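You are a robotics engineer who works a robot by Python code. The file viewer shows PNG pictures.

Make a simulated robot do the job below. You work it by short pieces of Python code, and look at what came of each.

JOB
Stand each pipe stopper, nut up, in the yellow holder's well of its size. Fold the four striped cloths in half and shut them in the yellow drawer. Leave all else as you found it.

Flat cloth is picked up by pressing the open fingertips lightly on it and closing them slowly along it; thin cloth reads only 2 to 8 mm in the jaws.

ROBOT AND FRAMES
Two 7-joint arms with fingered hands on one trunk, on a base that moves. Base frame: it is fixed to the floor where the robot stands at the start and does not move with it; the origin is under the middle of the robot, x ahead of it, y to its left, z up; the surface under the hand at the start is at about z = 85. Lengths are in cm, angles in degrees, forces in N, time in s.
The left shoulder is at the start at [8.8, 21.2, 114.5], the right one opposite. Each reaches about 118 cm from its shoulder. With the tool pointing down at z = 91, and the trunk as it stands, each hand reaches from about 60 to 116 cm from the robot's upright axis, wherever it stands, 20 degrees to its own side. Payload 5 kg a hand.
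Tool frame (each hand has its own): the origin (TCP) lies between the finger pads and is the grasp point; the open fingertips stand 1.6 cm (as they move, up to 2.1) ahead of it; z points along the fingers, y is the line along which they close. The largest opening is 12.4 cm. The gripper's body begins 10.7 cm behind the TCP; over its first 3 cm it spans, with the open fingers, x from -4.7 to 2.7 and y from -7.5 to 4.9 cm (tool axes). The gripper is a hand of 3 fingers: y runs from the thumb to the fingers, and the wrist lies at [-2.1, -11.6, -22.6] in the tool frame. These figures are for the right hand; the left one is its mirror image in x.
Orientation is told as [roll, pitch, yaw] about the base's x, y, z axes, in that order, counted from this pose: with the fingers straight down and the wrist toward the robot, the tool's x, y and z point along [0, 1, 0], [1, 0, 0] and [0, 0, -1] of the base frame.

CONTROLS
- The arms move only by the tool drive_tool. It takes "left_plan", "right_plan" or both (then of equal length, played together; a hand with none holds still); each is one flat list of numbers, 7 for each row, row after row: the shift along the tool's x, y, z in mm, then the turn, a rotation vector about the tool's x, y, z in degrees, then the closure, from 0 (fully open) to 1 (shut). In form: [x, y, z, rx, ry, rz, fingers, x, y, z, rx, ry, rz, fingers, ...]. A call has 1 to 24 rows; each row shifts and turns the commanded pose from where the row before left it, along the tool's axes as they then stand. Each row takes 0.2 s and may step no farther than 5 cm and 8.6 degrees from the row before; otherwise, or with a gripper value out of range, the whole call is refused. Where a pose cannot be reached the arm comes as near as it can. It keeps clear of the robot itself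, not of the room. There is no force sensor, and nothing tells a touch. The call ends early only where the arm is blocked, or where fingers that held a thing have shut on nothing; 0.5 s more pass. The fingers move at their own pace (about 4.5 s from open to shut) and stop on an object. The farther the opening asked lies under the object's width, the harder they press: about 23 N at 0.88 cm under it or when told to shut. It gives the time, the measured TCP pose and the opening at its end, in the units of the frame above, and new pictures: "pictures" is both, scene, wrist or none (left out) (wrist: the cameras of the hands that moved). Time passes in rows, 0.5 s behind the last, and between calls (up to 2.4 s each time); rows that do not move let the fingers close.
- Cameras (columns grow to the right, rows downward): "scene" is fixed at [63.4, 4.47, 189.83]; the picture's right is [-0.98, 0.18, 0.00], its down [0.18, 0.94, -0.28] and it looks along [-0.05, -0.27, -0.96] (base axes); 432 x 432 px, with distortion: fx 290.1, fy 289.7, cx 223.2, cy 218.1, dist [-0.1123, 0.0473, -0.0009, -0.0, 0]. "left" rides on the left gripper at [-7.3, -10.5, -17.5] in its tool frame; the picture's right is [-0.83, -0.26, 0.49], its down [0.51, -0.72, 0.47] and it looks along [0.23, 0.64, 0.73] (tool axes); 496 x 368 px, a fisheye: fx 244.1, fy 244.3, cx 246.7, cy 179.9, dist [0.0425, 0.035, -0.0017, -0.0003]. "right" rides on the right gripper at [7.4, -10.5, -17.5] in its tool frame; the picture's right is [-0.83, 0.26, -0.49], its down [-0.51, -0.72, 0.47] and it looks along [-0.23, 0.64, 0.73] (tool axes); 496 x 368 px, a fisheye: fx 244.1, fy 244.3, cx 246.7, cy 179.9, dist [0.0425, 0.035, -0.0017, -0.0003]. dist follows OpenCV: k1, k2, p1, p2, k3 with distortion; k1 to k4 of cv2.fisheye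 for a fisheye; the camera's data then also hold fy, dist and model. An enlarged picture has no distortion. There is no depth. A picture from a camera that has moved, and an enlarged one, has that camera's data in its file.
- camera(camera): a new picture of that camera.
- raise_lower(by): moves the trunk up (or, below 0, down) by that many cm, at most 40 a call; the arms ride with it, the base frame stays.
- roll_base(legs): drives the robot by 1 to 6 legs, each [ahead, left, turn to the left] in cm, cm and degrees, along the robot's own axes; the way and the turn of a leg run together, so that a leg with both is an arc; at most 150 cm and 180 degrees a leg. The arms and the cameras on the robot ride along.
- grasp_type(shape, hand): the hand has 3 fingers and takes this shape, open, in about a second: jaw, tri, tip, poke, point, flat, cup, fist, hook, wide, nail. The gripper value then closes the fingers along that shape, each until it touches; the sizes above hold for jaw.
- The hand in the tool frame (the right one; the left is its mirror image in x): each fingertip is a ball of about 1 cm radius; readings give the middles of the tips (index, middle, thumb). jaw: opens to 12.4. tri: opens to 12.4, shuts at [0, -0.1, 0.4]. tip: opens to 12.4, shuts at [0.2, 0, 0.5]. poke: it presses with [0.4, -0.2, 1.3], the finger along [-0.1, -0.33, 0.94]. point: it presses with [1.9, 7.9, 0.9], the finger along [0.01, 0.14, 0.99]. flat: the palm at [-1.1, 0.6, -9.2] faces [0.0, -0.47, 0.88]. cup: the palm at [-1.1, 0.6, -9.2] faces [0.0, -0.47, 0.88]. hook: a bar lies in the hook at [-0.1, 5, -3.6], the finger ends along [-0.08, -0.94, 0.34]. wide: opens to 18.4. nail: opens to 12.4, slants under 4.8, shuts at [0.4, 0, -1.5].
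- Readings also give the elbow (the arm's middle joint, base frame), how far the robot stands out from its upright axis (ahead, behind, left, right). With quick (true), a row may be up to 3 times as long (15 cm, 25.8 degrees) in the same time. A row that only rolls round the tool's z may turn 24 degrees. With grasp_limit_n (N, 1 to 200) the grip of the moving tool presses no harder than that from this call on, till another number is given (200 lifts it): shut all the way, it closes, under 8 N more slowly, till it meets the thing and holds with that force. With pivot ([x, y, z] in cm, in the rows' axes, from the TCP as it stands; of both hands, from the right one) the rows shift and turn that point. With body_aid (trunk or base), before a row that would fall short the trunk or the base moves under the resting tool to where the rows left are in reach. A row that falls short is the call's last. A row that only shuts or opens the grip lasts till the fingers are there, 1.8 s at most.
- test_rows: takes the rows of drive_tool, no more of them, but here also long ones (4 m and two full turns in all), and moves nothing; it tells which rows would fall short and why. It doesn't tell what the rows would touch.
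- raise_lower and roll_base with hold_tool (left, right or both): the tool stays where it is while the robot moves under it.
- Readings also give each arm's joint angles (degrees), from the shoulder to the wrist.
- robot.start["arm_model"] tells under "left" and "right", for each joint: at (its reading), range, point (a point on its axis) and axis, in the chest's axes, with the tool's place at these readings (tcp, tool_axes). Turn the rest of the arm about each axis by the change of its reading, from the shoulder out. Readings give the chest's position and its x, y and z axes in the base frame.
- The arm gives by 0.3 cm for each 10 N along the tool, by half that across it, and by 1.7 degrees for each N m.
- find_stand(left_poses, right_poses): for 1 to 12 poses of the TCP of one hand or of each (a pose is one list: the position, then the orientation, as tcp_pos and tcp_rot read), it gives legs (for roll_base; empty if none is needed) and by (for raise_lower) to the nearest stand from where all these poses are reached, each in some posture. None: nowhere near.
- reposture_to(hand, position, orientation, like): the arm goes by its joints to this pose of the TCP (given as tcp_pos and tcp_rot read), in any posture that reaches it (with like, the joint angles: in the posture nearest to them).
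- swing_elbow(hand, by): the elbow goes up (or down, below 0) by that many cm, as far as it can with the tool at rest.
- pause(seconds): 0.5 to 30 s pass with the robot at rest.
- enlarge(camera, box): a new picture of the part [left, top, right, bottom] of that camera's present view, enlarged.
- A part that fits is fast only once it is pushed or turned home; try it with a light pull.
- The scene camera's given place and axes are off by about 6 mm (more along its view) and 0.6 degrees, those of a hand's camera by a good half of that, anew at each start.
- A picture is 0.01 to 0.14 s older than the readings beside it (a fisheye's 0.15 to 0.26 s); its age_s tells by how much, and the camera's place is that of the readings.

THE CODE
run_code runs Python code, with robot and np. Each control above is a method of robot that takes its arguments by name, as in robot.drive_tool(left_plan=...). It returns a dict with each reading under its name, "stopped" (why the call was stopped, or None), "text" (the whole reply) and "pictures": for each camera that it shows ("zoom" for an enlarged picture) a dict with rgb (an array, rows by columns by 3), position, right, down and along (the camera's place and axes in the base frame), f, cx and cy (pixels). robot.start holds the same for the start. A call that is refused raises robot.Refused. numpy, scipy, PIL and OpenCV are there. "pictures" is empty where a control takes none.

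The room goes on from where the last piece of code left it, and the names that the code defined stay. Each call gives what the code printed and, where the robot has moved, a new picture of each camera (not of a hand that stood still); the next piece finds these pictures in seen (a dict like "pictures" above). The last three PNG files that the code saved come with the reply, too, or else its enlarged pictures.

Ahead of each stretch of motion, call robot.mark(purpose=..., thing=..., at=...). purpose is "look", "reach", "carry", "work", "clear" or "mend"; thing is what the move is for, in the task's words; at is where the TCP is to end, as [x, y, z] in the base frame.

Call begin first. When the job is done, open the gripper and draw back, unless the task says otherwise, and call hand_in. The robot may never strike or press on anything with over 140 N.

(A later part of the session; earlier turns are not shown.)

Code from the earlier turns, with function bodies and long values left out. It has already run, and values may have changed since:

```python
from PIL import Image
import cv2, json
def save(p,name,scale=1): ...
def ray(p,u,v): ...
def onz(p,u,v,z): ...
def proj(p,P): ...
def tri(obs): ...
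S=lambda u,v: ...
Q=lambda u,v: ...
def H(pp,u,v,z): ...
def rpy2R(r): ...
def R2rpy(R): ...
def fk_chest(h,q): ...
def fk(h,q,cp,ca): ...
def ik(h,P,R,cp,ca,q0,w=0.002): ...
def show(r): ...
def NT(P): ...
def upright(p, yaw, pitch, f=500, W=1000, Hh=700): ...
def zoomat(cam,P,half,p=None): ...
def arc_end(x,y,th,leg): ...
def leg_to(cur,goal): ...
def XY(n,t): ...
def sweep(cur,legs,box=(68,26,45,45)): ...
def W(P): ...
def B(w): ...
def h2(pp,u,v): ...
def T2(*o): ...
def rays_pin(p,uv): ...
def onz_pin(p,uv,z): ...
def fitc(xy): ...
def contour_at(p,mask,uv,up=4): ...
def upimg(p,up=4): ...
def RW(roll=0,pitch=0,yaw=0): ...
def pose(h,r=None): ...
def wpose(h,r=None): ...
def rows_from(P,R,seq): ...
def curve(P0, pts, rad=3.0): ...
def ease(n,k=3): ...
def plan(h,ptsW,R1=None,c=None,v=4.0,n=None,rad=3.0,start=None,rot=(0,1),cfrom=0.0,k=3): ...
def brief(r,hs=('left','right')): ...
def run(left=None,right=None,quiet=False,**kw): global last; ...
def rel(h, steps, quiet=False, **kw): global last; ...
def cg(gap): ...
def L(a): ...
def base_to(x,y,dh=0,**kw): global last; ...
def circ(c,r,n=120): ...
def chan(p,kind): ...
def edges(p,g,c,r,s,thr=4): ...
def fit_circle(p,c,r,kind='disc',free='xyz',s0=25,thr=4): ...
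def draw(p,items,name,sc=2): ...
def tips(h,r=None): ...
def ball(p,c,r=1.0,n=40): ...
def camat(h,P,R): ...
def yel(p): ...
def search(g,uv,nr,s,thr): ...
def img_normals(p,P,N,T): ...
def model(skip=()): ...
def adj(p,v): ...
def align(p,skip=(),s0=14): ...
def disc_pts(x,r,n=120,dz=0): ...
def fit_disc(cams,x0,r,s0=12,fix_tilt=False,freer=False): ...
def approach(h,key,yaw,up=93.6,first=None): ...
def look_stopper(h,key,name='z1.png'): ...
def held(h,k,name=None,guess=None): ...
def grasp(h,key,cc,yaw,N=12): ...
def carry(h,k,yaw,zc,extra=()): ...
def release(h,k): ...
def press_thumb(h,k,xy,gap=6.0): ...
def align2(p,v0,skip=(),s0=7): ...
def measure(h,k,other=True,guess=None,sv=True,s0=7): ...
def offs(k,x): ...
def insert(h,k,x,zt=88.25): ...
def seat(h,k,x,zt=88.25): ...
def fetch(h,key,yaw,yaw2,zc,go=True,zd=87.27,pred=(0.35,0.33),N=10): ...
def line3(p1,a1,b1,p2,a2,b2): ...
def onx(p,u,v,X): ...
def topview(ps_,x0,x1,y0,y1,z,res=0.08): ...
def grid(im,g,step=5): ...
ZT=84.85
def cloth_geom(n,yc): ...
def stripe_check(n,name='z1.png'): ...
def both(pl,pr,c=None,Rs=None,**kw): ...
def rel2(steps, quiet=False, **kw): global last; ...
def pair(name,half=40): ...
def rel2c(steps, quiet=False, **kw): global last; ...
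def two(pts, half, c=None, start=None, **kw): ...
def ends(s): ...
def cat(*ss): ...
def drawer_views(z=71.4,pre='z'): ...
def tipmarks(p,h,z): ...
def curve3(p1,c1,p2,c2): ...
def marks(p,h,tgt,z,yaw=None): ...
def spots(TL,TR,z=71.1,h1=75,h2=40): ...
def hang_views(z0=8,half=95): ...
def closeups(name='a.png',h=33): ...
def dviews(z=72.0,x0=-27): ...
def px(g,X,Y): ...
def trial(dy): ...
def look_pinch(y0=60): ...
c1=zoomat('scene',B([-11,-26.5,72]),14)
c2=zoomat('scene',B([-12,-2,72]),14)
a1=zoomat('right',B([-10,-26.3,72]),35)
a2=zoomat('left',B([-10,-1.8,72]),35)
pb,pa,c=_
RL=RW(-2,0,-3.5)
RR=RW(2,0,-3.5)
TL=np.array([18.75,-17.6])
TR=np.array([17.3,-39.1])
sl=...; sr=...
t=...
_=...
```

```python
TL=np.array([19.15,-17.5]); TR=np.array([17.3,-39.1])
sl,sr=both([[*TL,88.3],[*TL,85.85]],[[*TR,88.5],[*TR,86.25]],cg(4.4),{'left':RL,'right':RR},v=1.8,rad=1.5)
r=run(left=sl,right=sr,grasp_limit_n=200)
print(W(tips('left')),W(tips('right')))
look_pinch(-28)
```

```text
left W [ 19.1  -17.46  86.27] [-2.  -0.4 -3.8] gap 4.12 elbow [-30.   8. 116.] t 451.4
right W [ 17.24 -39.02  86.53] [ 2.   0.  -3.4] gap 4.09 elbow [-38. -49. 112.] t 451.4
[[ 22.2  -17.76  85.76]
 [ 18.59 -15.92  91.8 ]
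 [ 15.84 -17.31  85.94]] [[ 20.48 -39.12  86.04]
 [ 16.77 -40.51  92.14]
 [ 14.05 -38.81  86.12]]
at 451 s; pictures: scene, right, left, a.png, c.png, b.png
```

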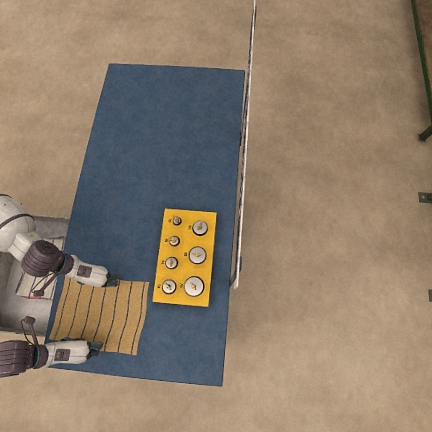

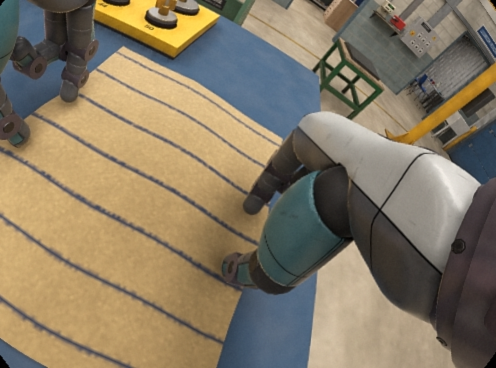

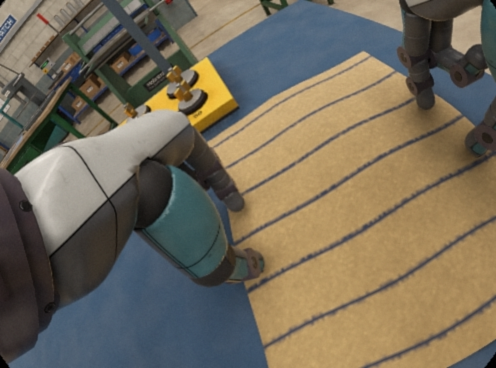

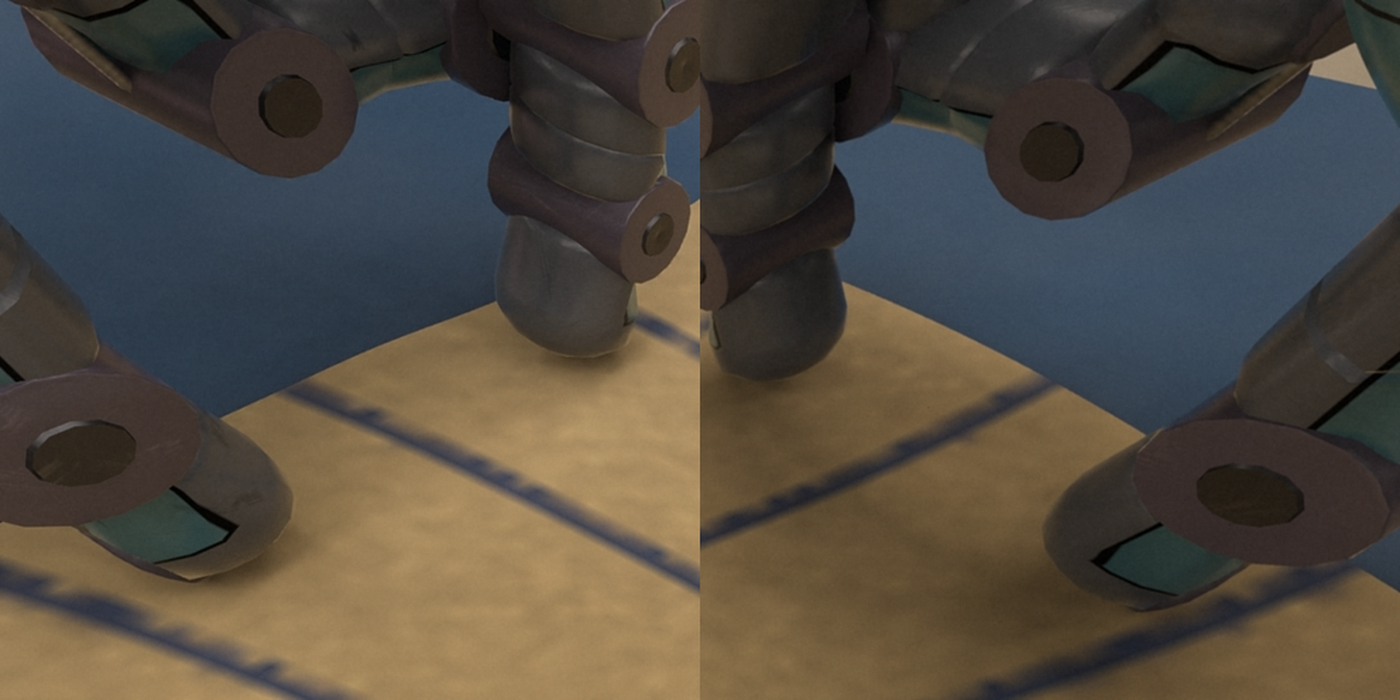

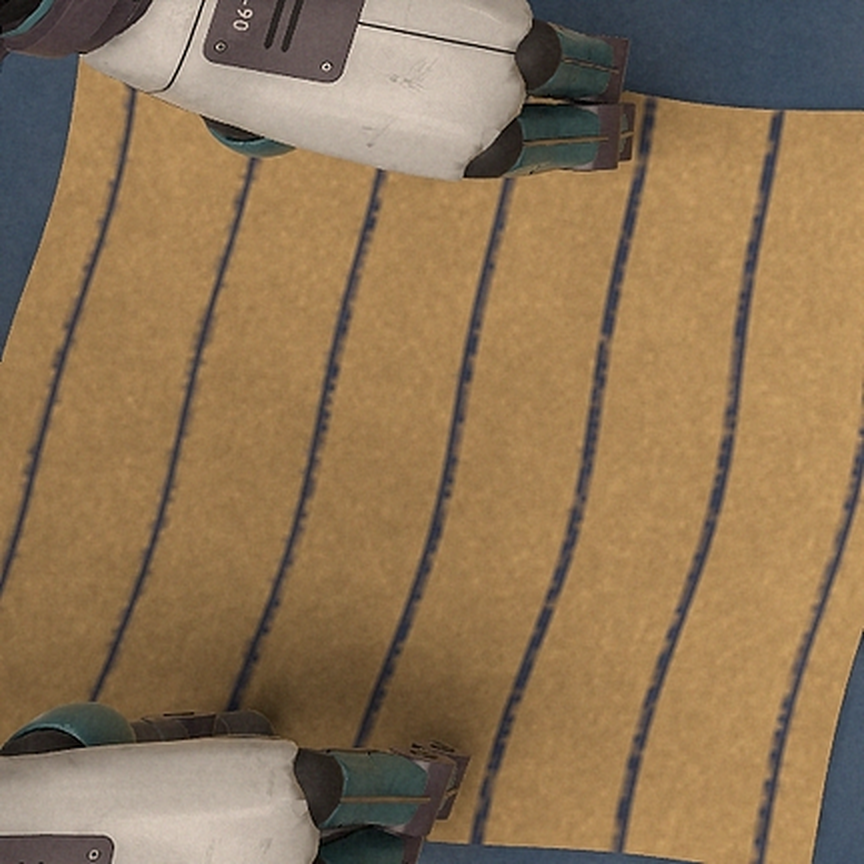

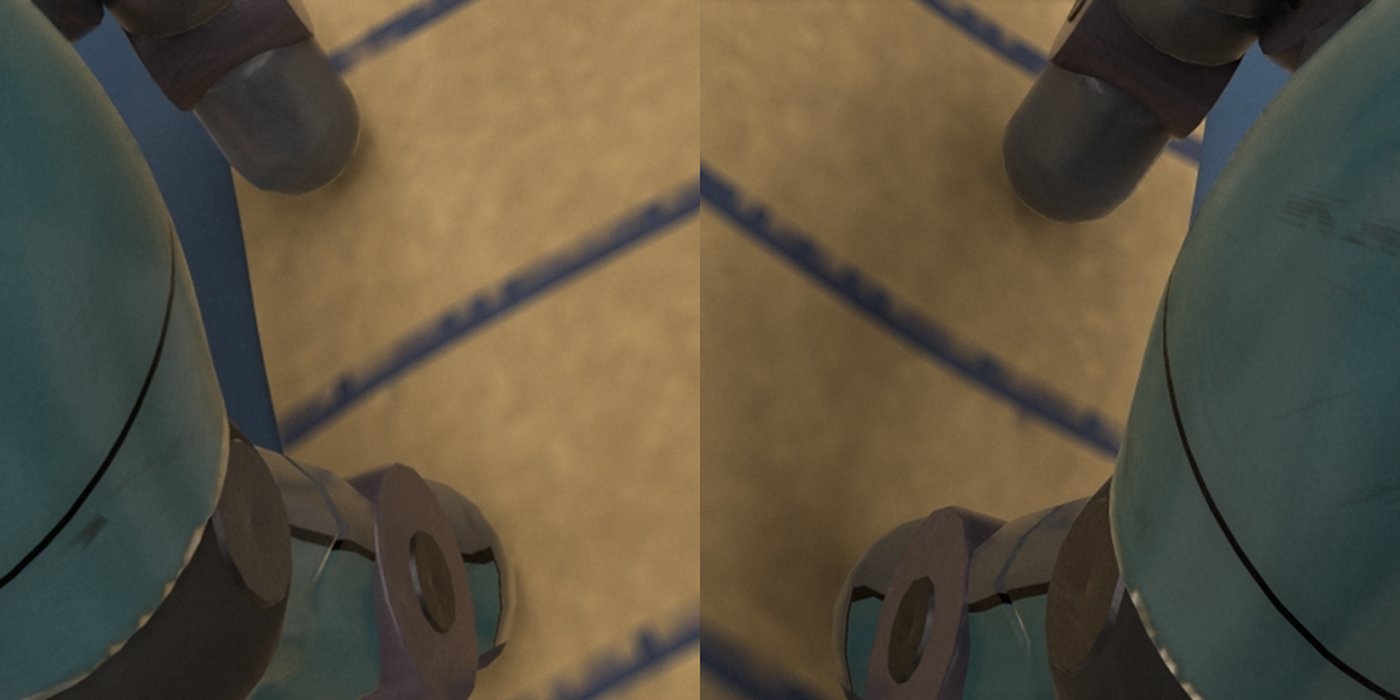

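```python
robot.mark(purpose='work',thing='tan striped cloth',at=L(B([TL[0],TL[1],86])))
st=[((0,0,0.1,cg(4.0)),(0,0,0,cg(4.0)))]+[((0,0,0,cg(g_)),(0,0,0,cg(g_))) for g_ in (3.6,3.2,2.8,2.4,2.0)]
r=rel2c(st)
print(W(tips('left')),W(tips('right')))
look_pinch(-28)
```

```text
left W [ 19.16 -17.49  86.16] [-2.  -0.4 -3.7] gap 1.51 elbow [-30.   9. 117.] t 454.6
right W [ 17.33 -39.05  86.4 ] [ 2.  -0.1 -3.4] gap 2.1 elbow [-38. -49. 112.] t 454.6
[[ 20.07 -17.93  85.8 ]
 [ 18.89 -15.94  93.17]
 [ 18.25 -17.56  86.08]] [[ 18.66 -38.83  86.07]
 [ 16.81 -40.48  93.34]
 [ 16.36 -38.87  86.41]]
at 455 s; pictures: scene, right, left, a.png, c.png, b.png
```

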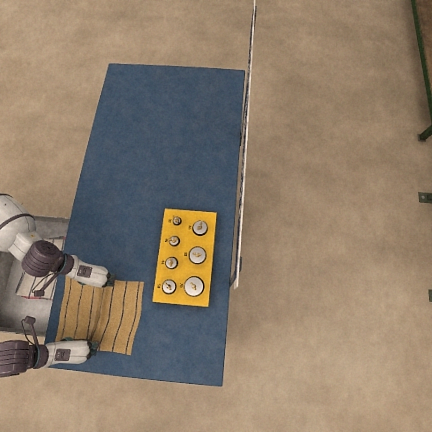

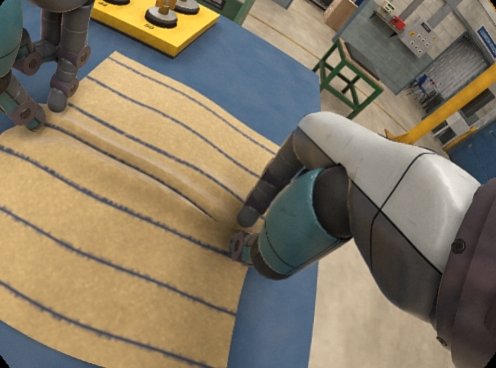

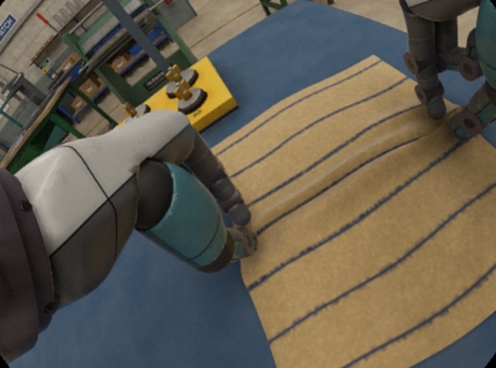

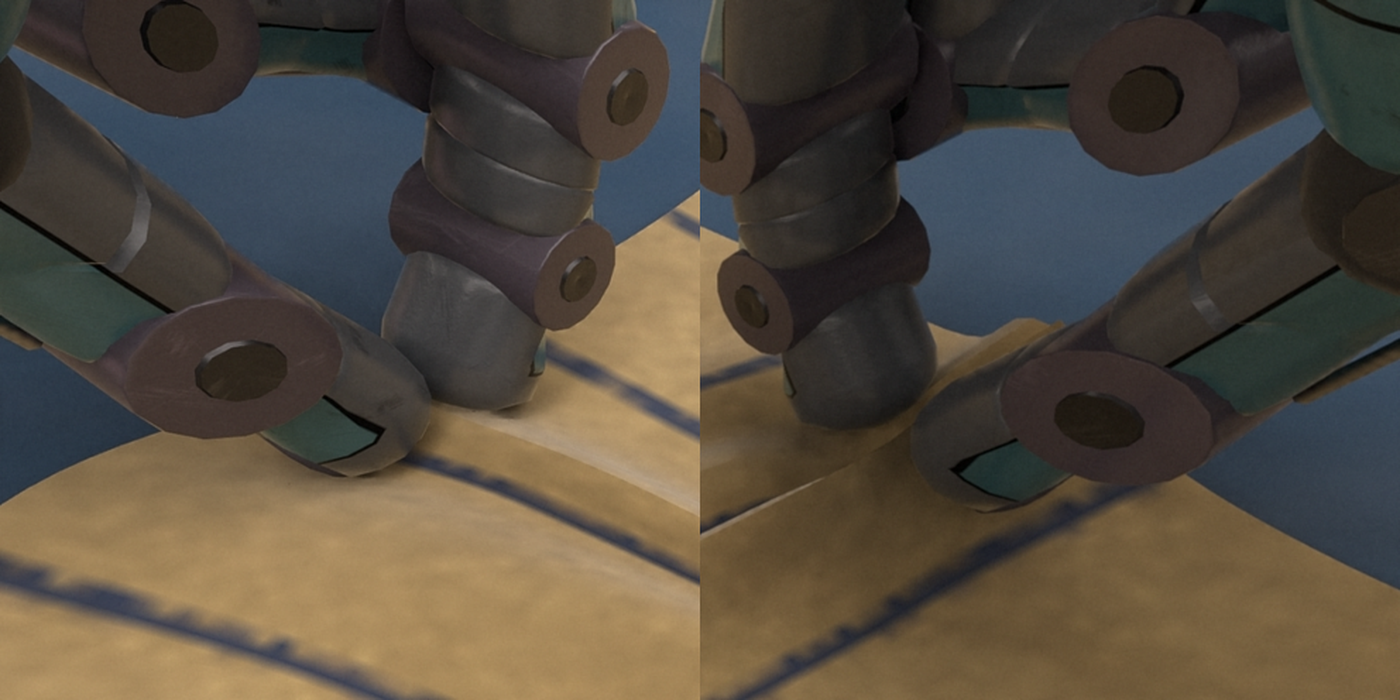

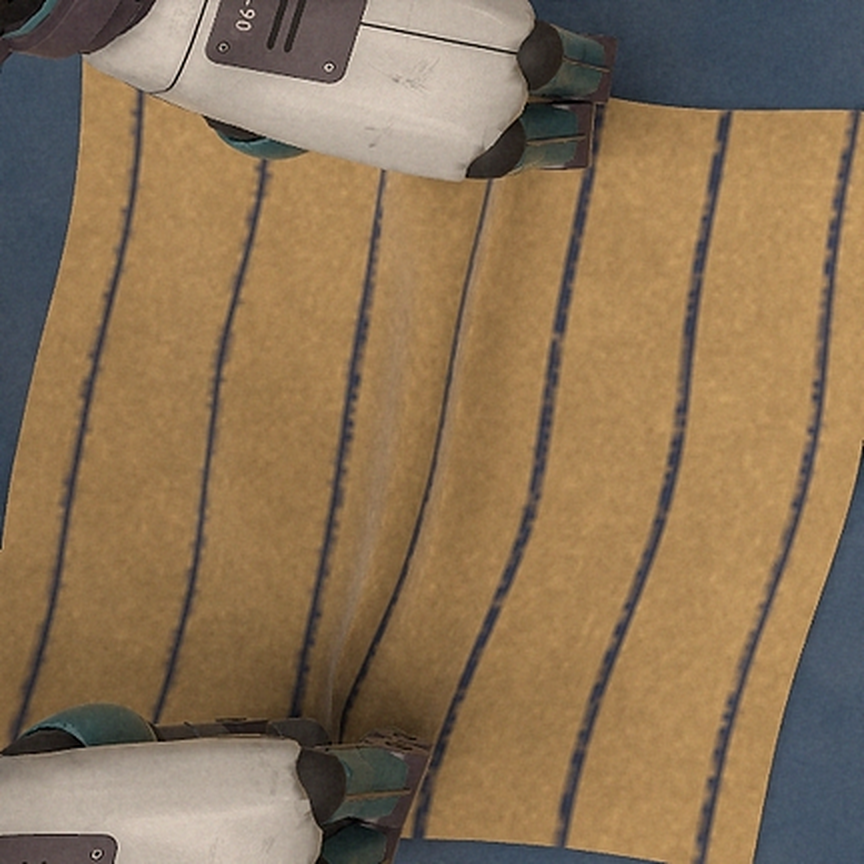

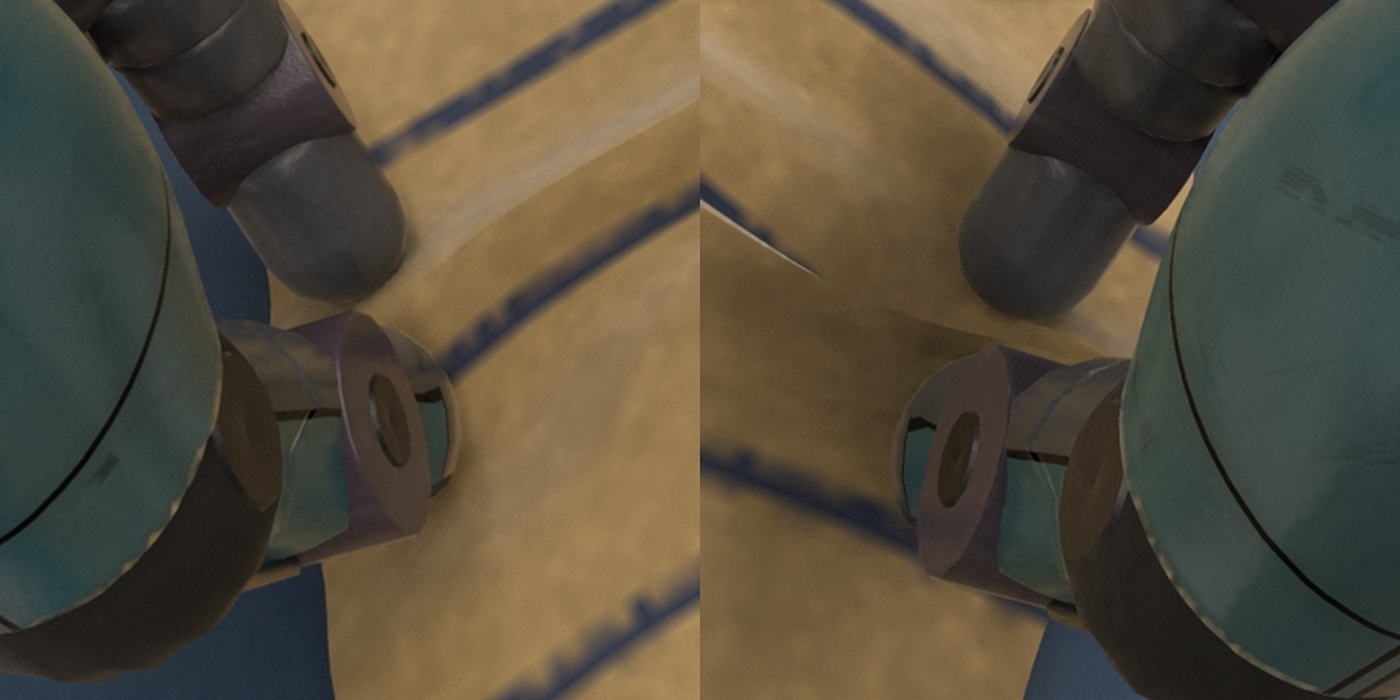

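```python
a=zoomat('left',B([18,-29,ZT+0.5]),120); b=zoomat('right',B([18,-27.5,ZT+0.5]),120); c=zoomat('scene',B([18,-28,ZT]),56)
Image.fromarray(np.hstack([a['rgb'],b['rgb']])).resize((1800,900),Image.LANCZOS).save('a.png'); save(c,'c.png',2)
a2=zoomat('left',pose('right')[0]+np.array([0,0,-0.5]),22); b2=zoomat('right',pose('left')[0]+np.array([0,0,-0.5]),22)
Image.fromarray(np.hstack([b2['rgb'],a2['rgb']])).resize((1400,700),Image.LANCZOS).save('b.png')
```

```text
at 455 s; pictures: a.png, c.png, b.png
```

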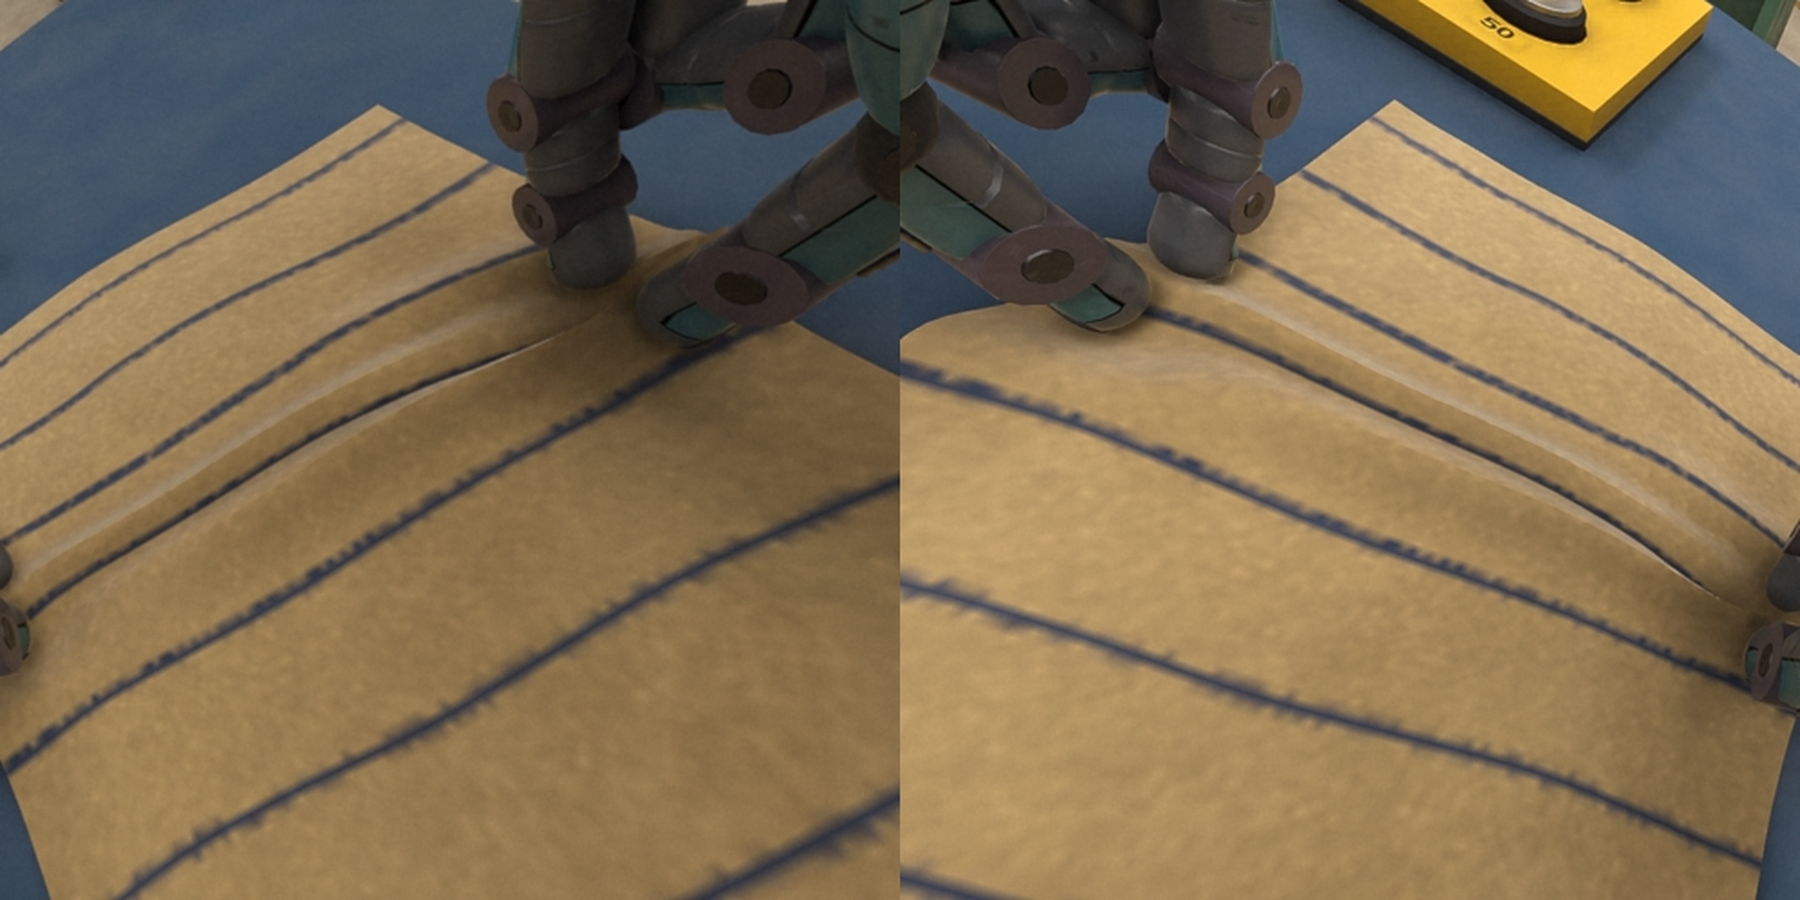

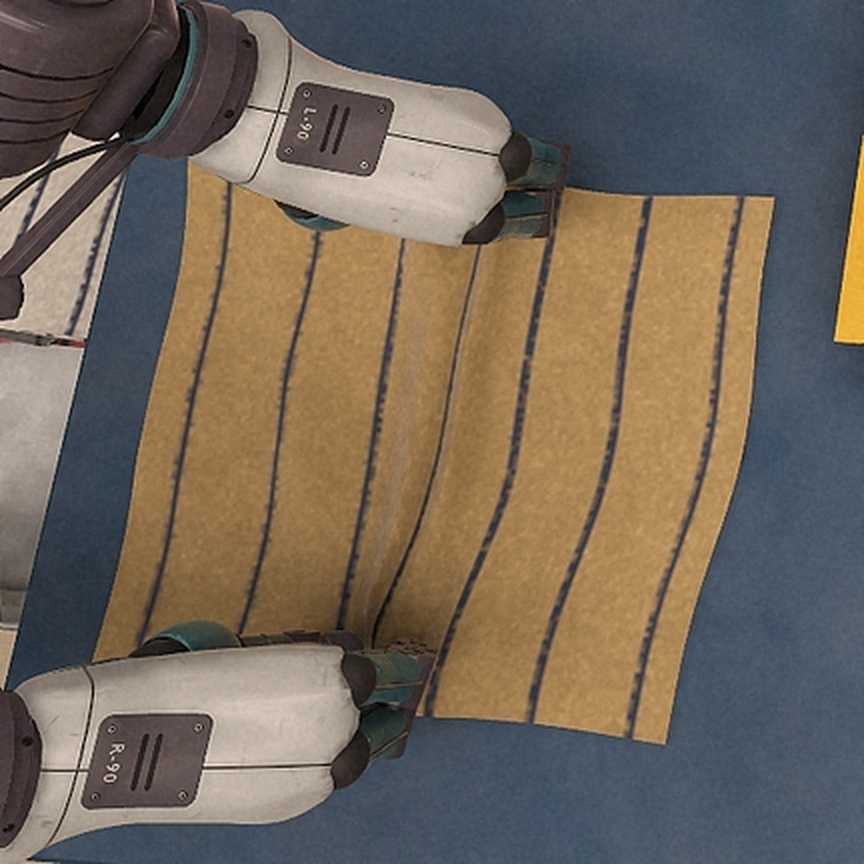

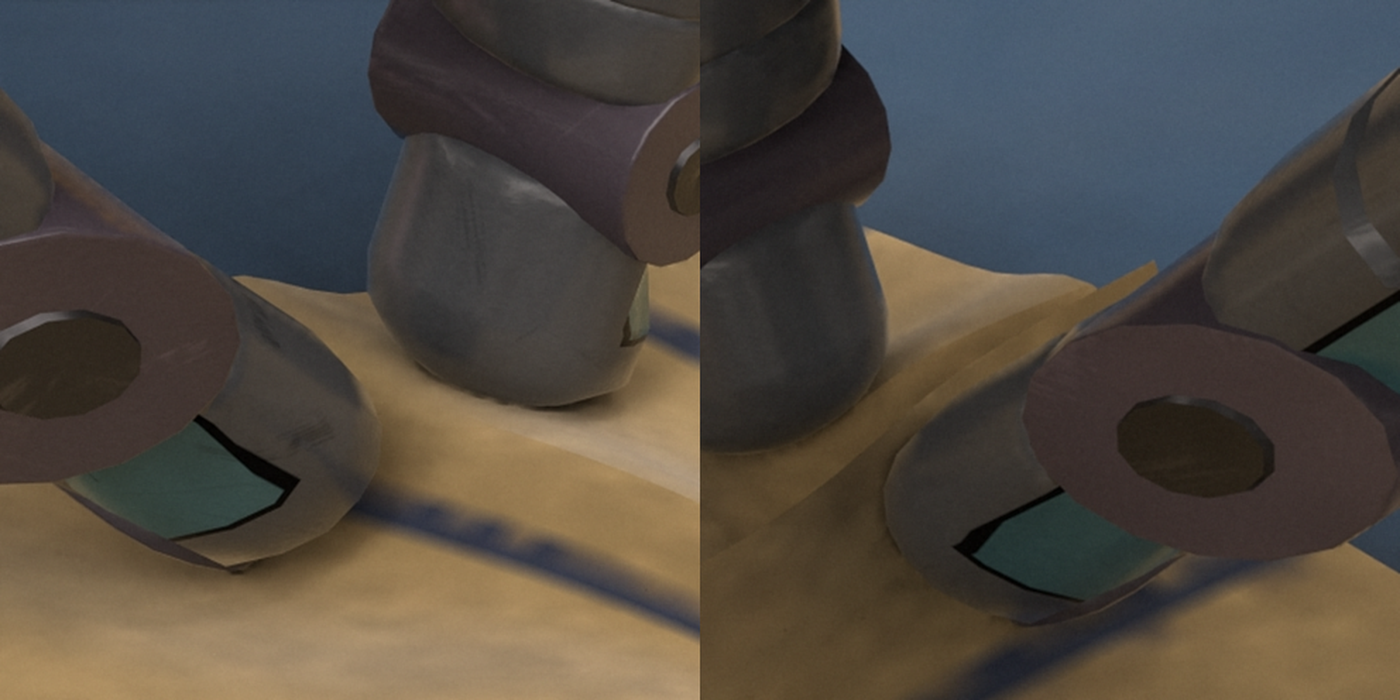

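```python
robot.mark(purpose='mend',thing='tan striped cloth',at=L(B([TL[0],TL[1],86.2])))
st=[((0,0,0,cg(g_)),(0,0,0,cg(g_))) for g_ in (2.6,3.1,3.6,4.1,4.6,5.0)]
r=rel2c(st)
print(W(tips('left')),W(tips('right')))
def look2():
    a=zoomat('left',B([18,-29,ZT+0.5]),135); b=zoomat('right',B([18,-27.5,ZT+0.5]),135); c=zoomat('scene',B([18,-28,ZT]),56)
    Image.fromarray(np.hstack([a['rgb'],b['rgb']])).resize((1800,900),Image.LANCZOS).save('b.png'); save(c,'c.png',2); closeups('a.png',42); return a,b,c
_=look2()
```

```text
left W [ 19.18 -17.44  86.27] [-2.  -0.1 -3.7] gap 5.29 elbow [-30.   9. 117.] t 461.2
right W [ 17.3  -39.    86.52] [ 2.   0.  -3.3] gap 5.01 elbow [-38. -49. 112.] t 461.2
[[ 22.65 -17.63  85.76]
 [ 18.84 -16.02  91.93]
 [ 15.33 -17.23  85.88]] [[ 20.8  -39.2   86.02]
 [ 16.74 -40.48  92.15]
 [ 13.79 -38.8   86.17]]
at 461 s; pictures: scene, right, left, b.png, c.png, a.png
```

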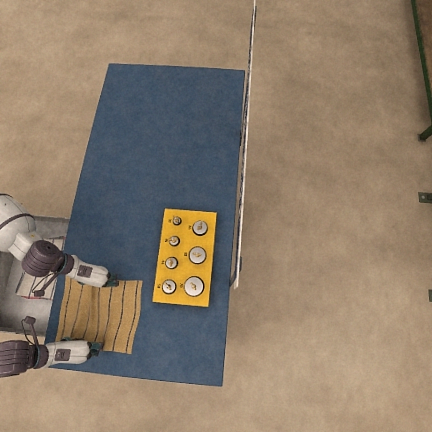

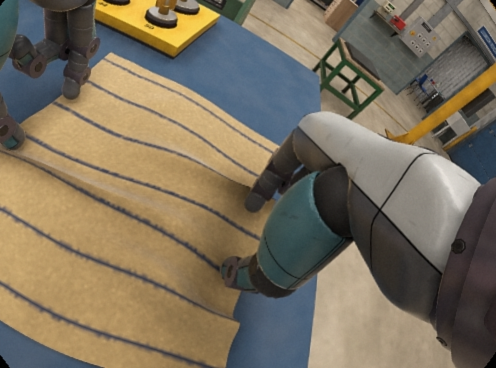

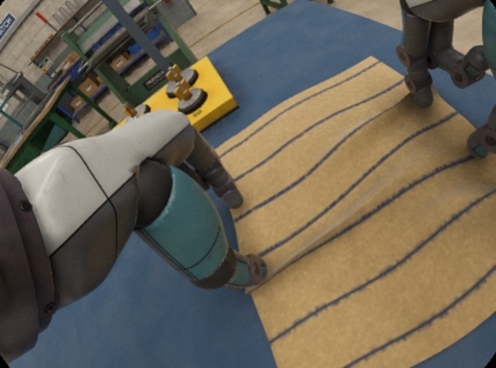

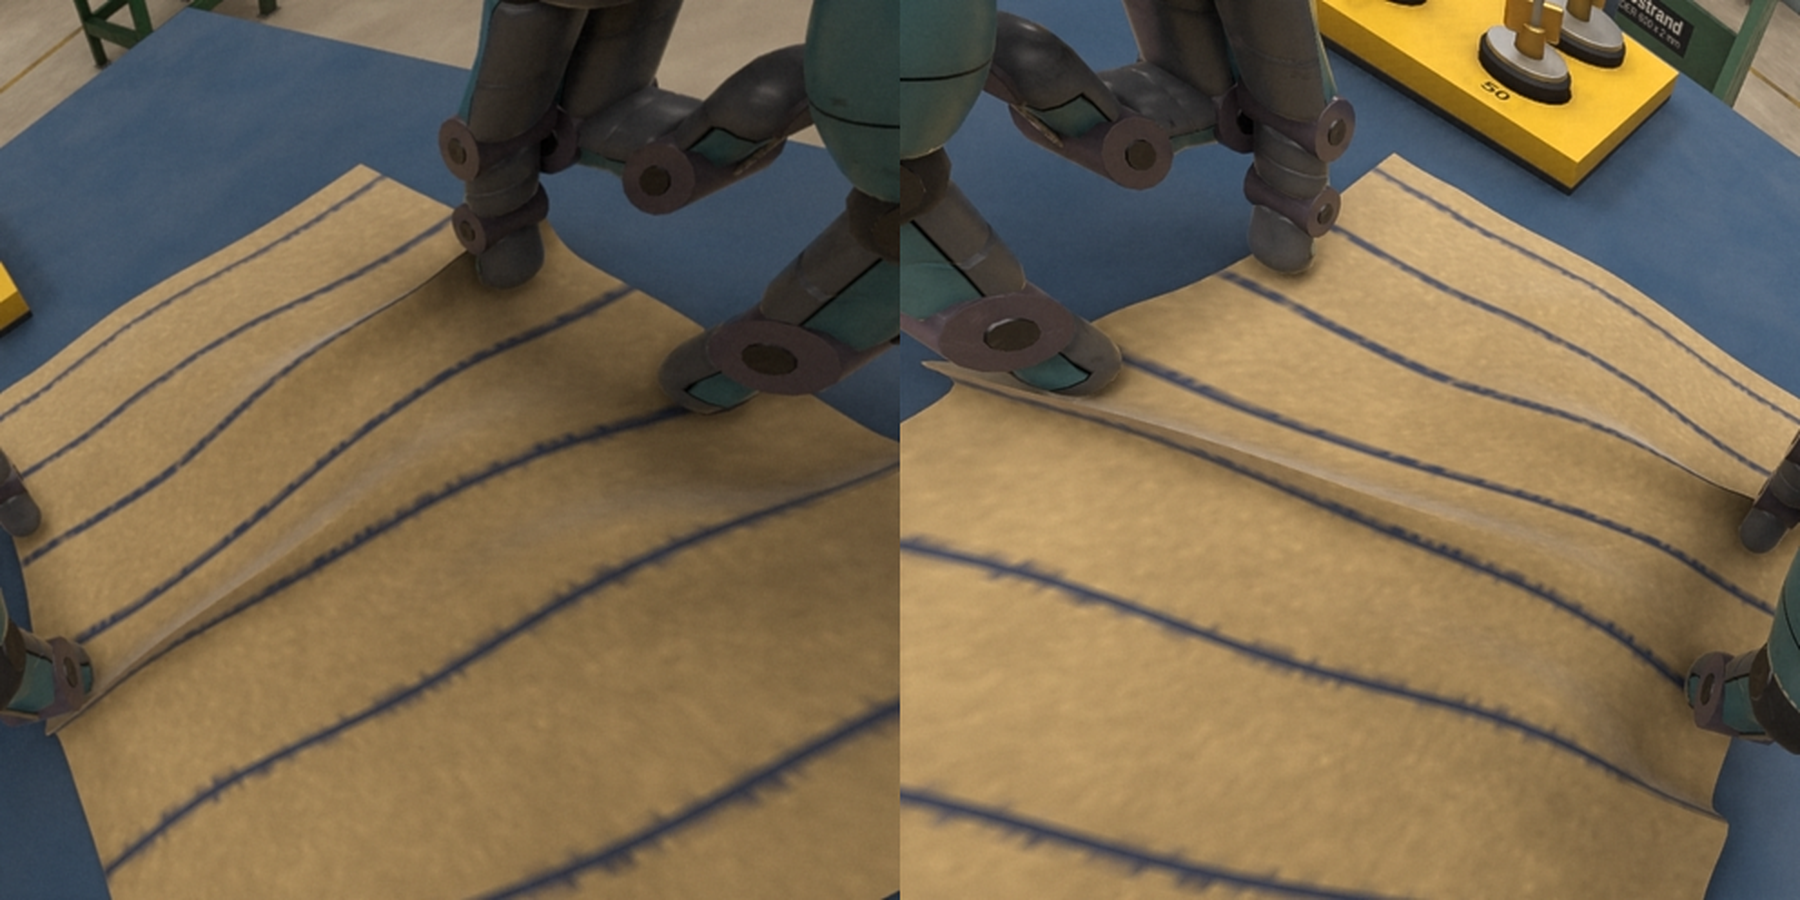

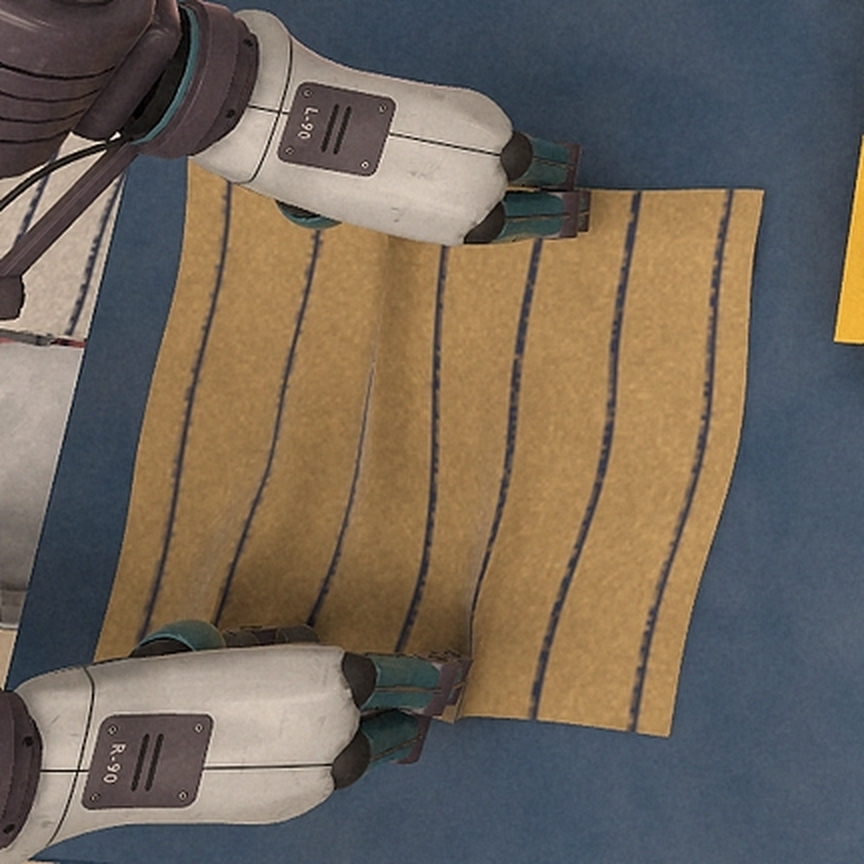

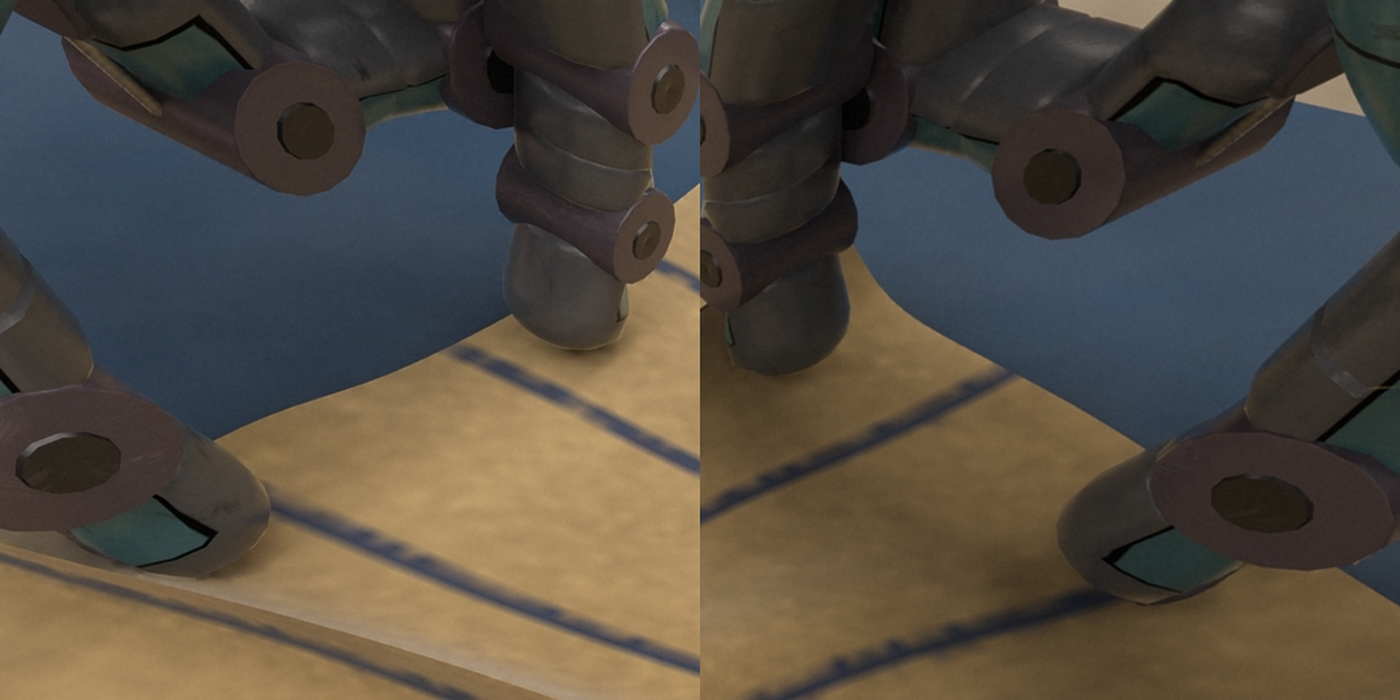

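```python
def tops(y0=-44,y1=-12,x0=4,x1=32,z=ZT,pts=()):
    ym=(y0+y1)/2
    a=zoomat('left',B([18,ym+2,ZT]),150); b=zoomat('right',B([18,ym-2,ZT]),150); ims=[]
    for p in (a,b):
        im,g=topview(p,x0,x1,y0,y1,z,0.04); im=grid(im,g,2)
        for h in ('left','right'):
            for T in W(tips(h))[[0,2]]: cv2.circle(im,px(g,*T[:2]),25,(0,255,0),1)
        for T in pts: cv2.circle(im,px(g,*T),3,(255,0,0),-1)
        ims.append(im)
    Image.fromarray(np.hstack(ims)).save('c.png'); return a,b
_=tops()
```

```text
at 461 s; pictures: c.png
```

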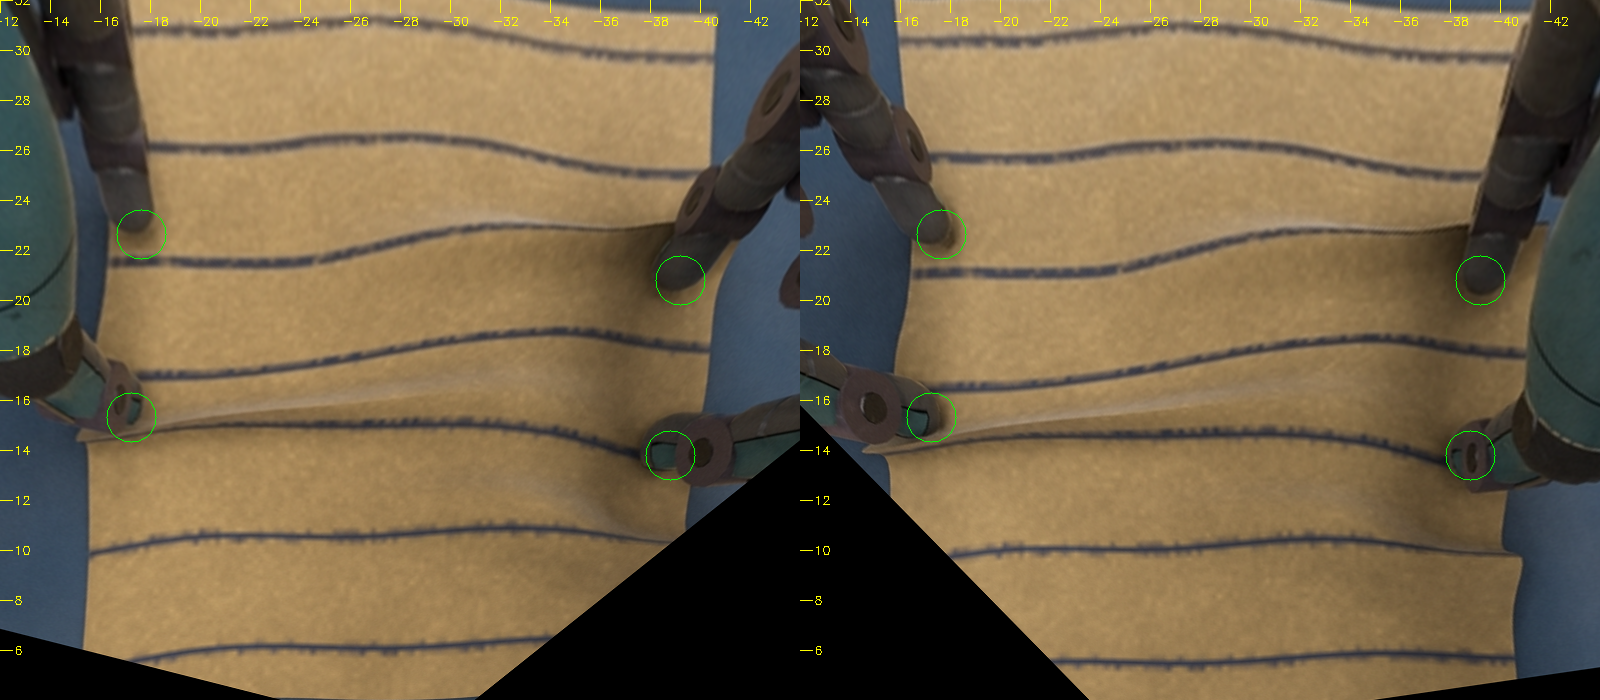

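```python
c5=cg(5.0)
st=[((dx,0,0,c5),(0,0,0,c5)) for dx in (0.5,0.8,0.8,0.4)]+[((0,0,0.6,c5),(0,0,0.6,c5)),((-0.6,0,0.9,c5),(0,0,0.8,c5)),((-1.0,0,0,cg(2.4)),(0.3,0,0,cg(2.4))),((-0.9,0,0,cg(2.4)),(0.25,0,0,cg(2.4))),((0,0,0,cg(2.4)),(0,0,0,cg(2.4)))]
r=rel2c(st)
print(W(tips('left')),W(tips('right')))
_=look2(); _=tops()
```

```text
left W [ 19.15 -17.44  87.52] [-2.1 -0.2 -3.8] gap 2.58 elbow [-28.  10. 119.] t 463.7
right W [ 17.89 -39.05  87.74] [ 2.  -0.1 -3.4] gap 2.44 elbow [-37. -49. 112.] t 463.7
[[ 21.1  -17.74  87.02]
 [ 18.74 -15.96  93.26]
 [ 16.98 -17.39  87.2 ]] [[ 19.61 -38.8   87.29]
 [ 17.38 -40.41  93.47]
 [ 15.85 -38.92  87.42]]
at 464 s; pictures: scene, right, left, b.png, a.png, c.png
```

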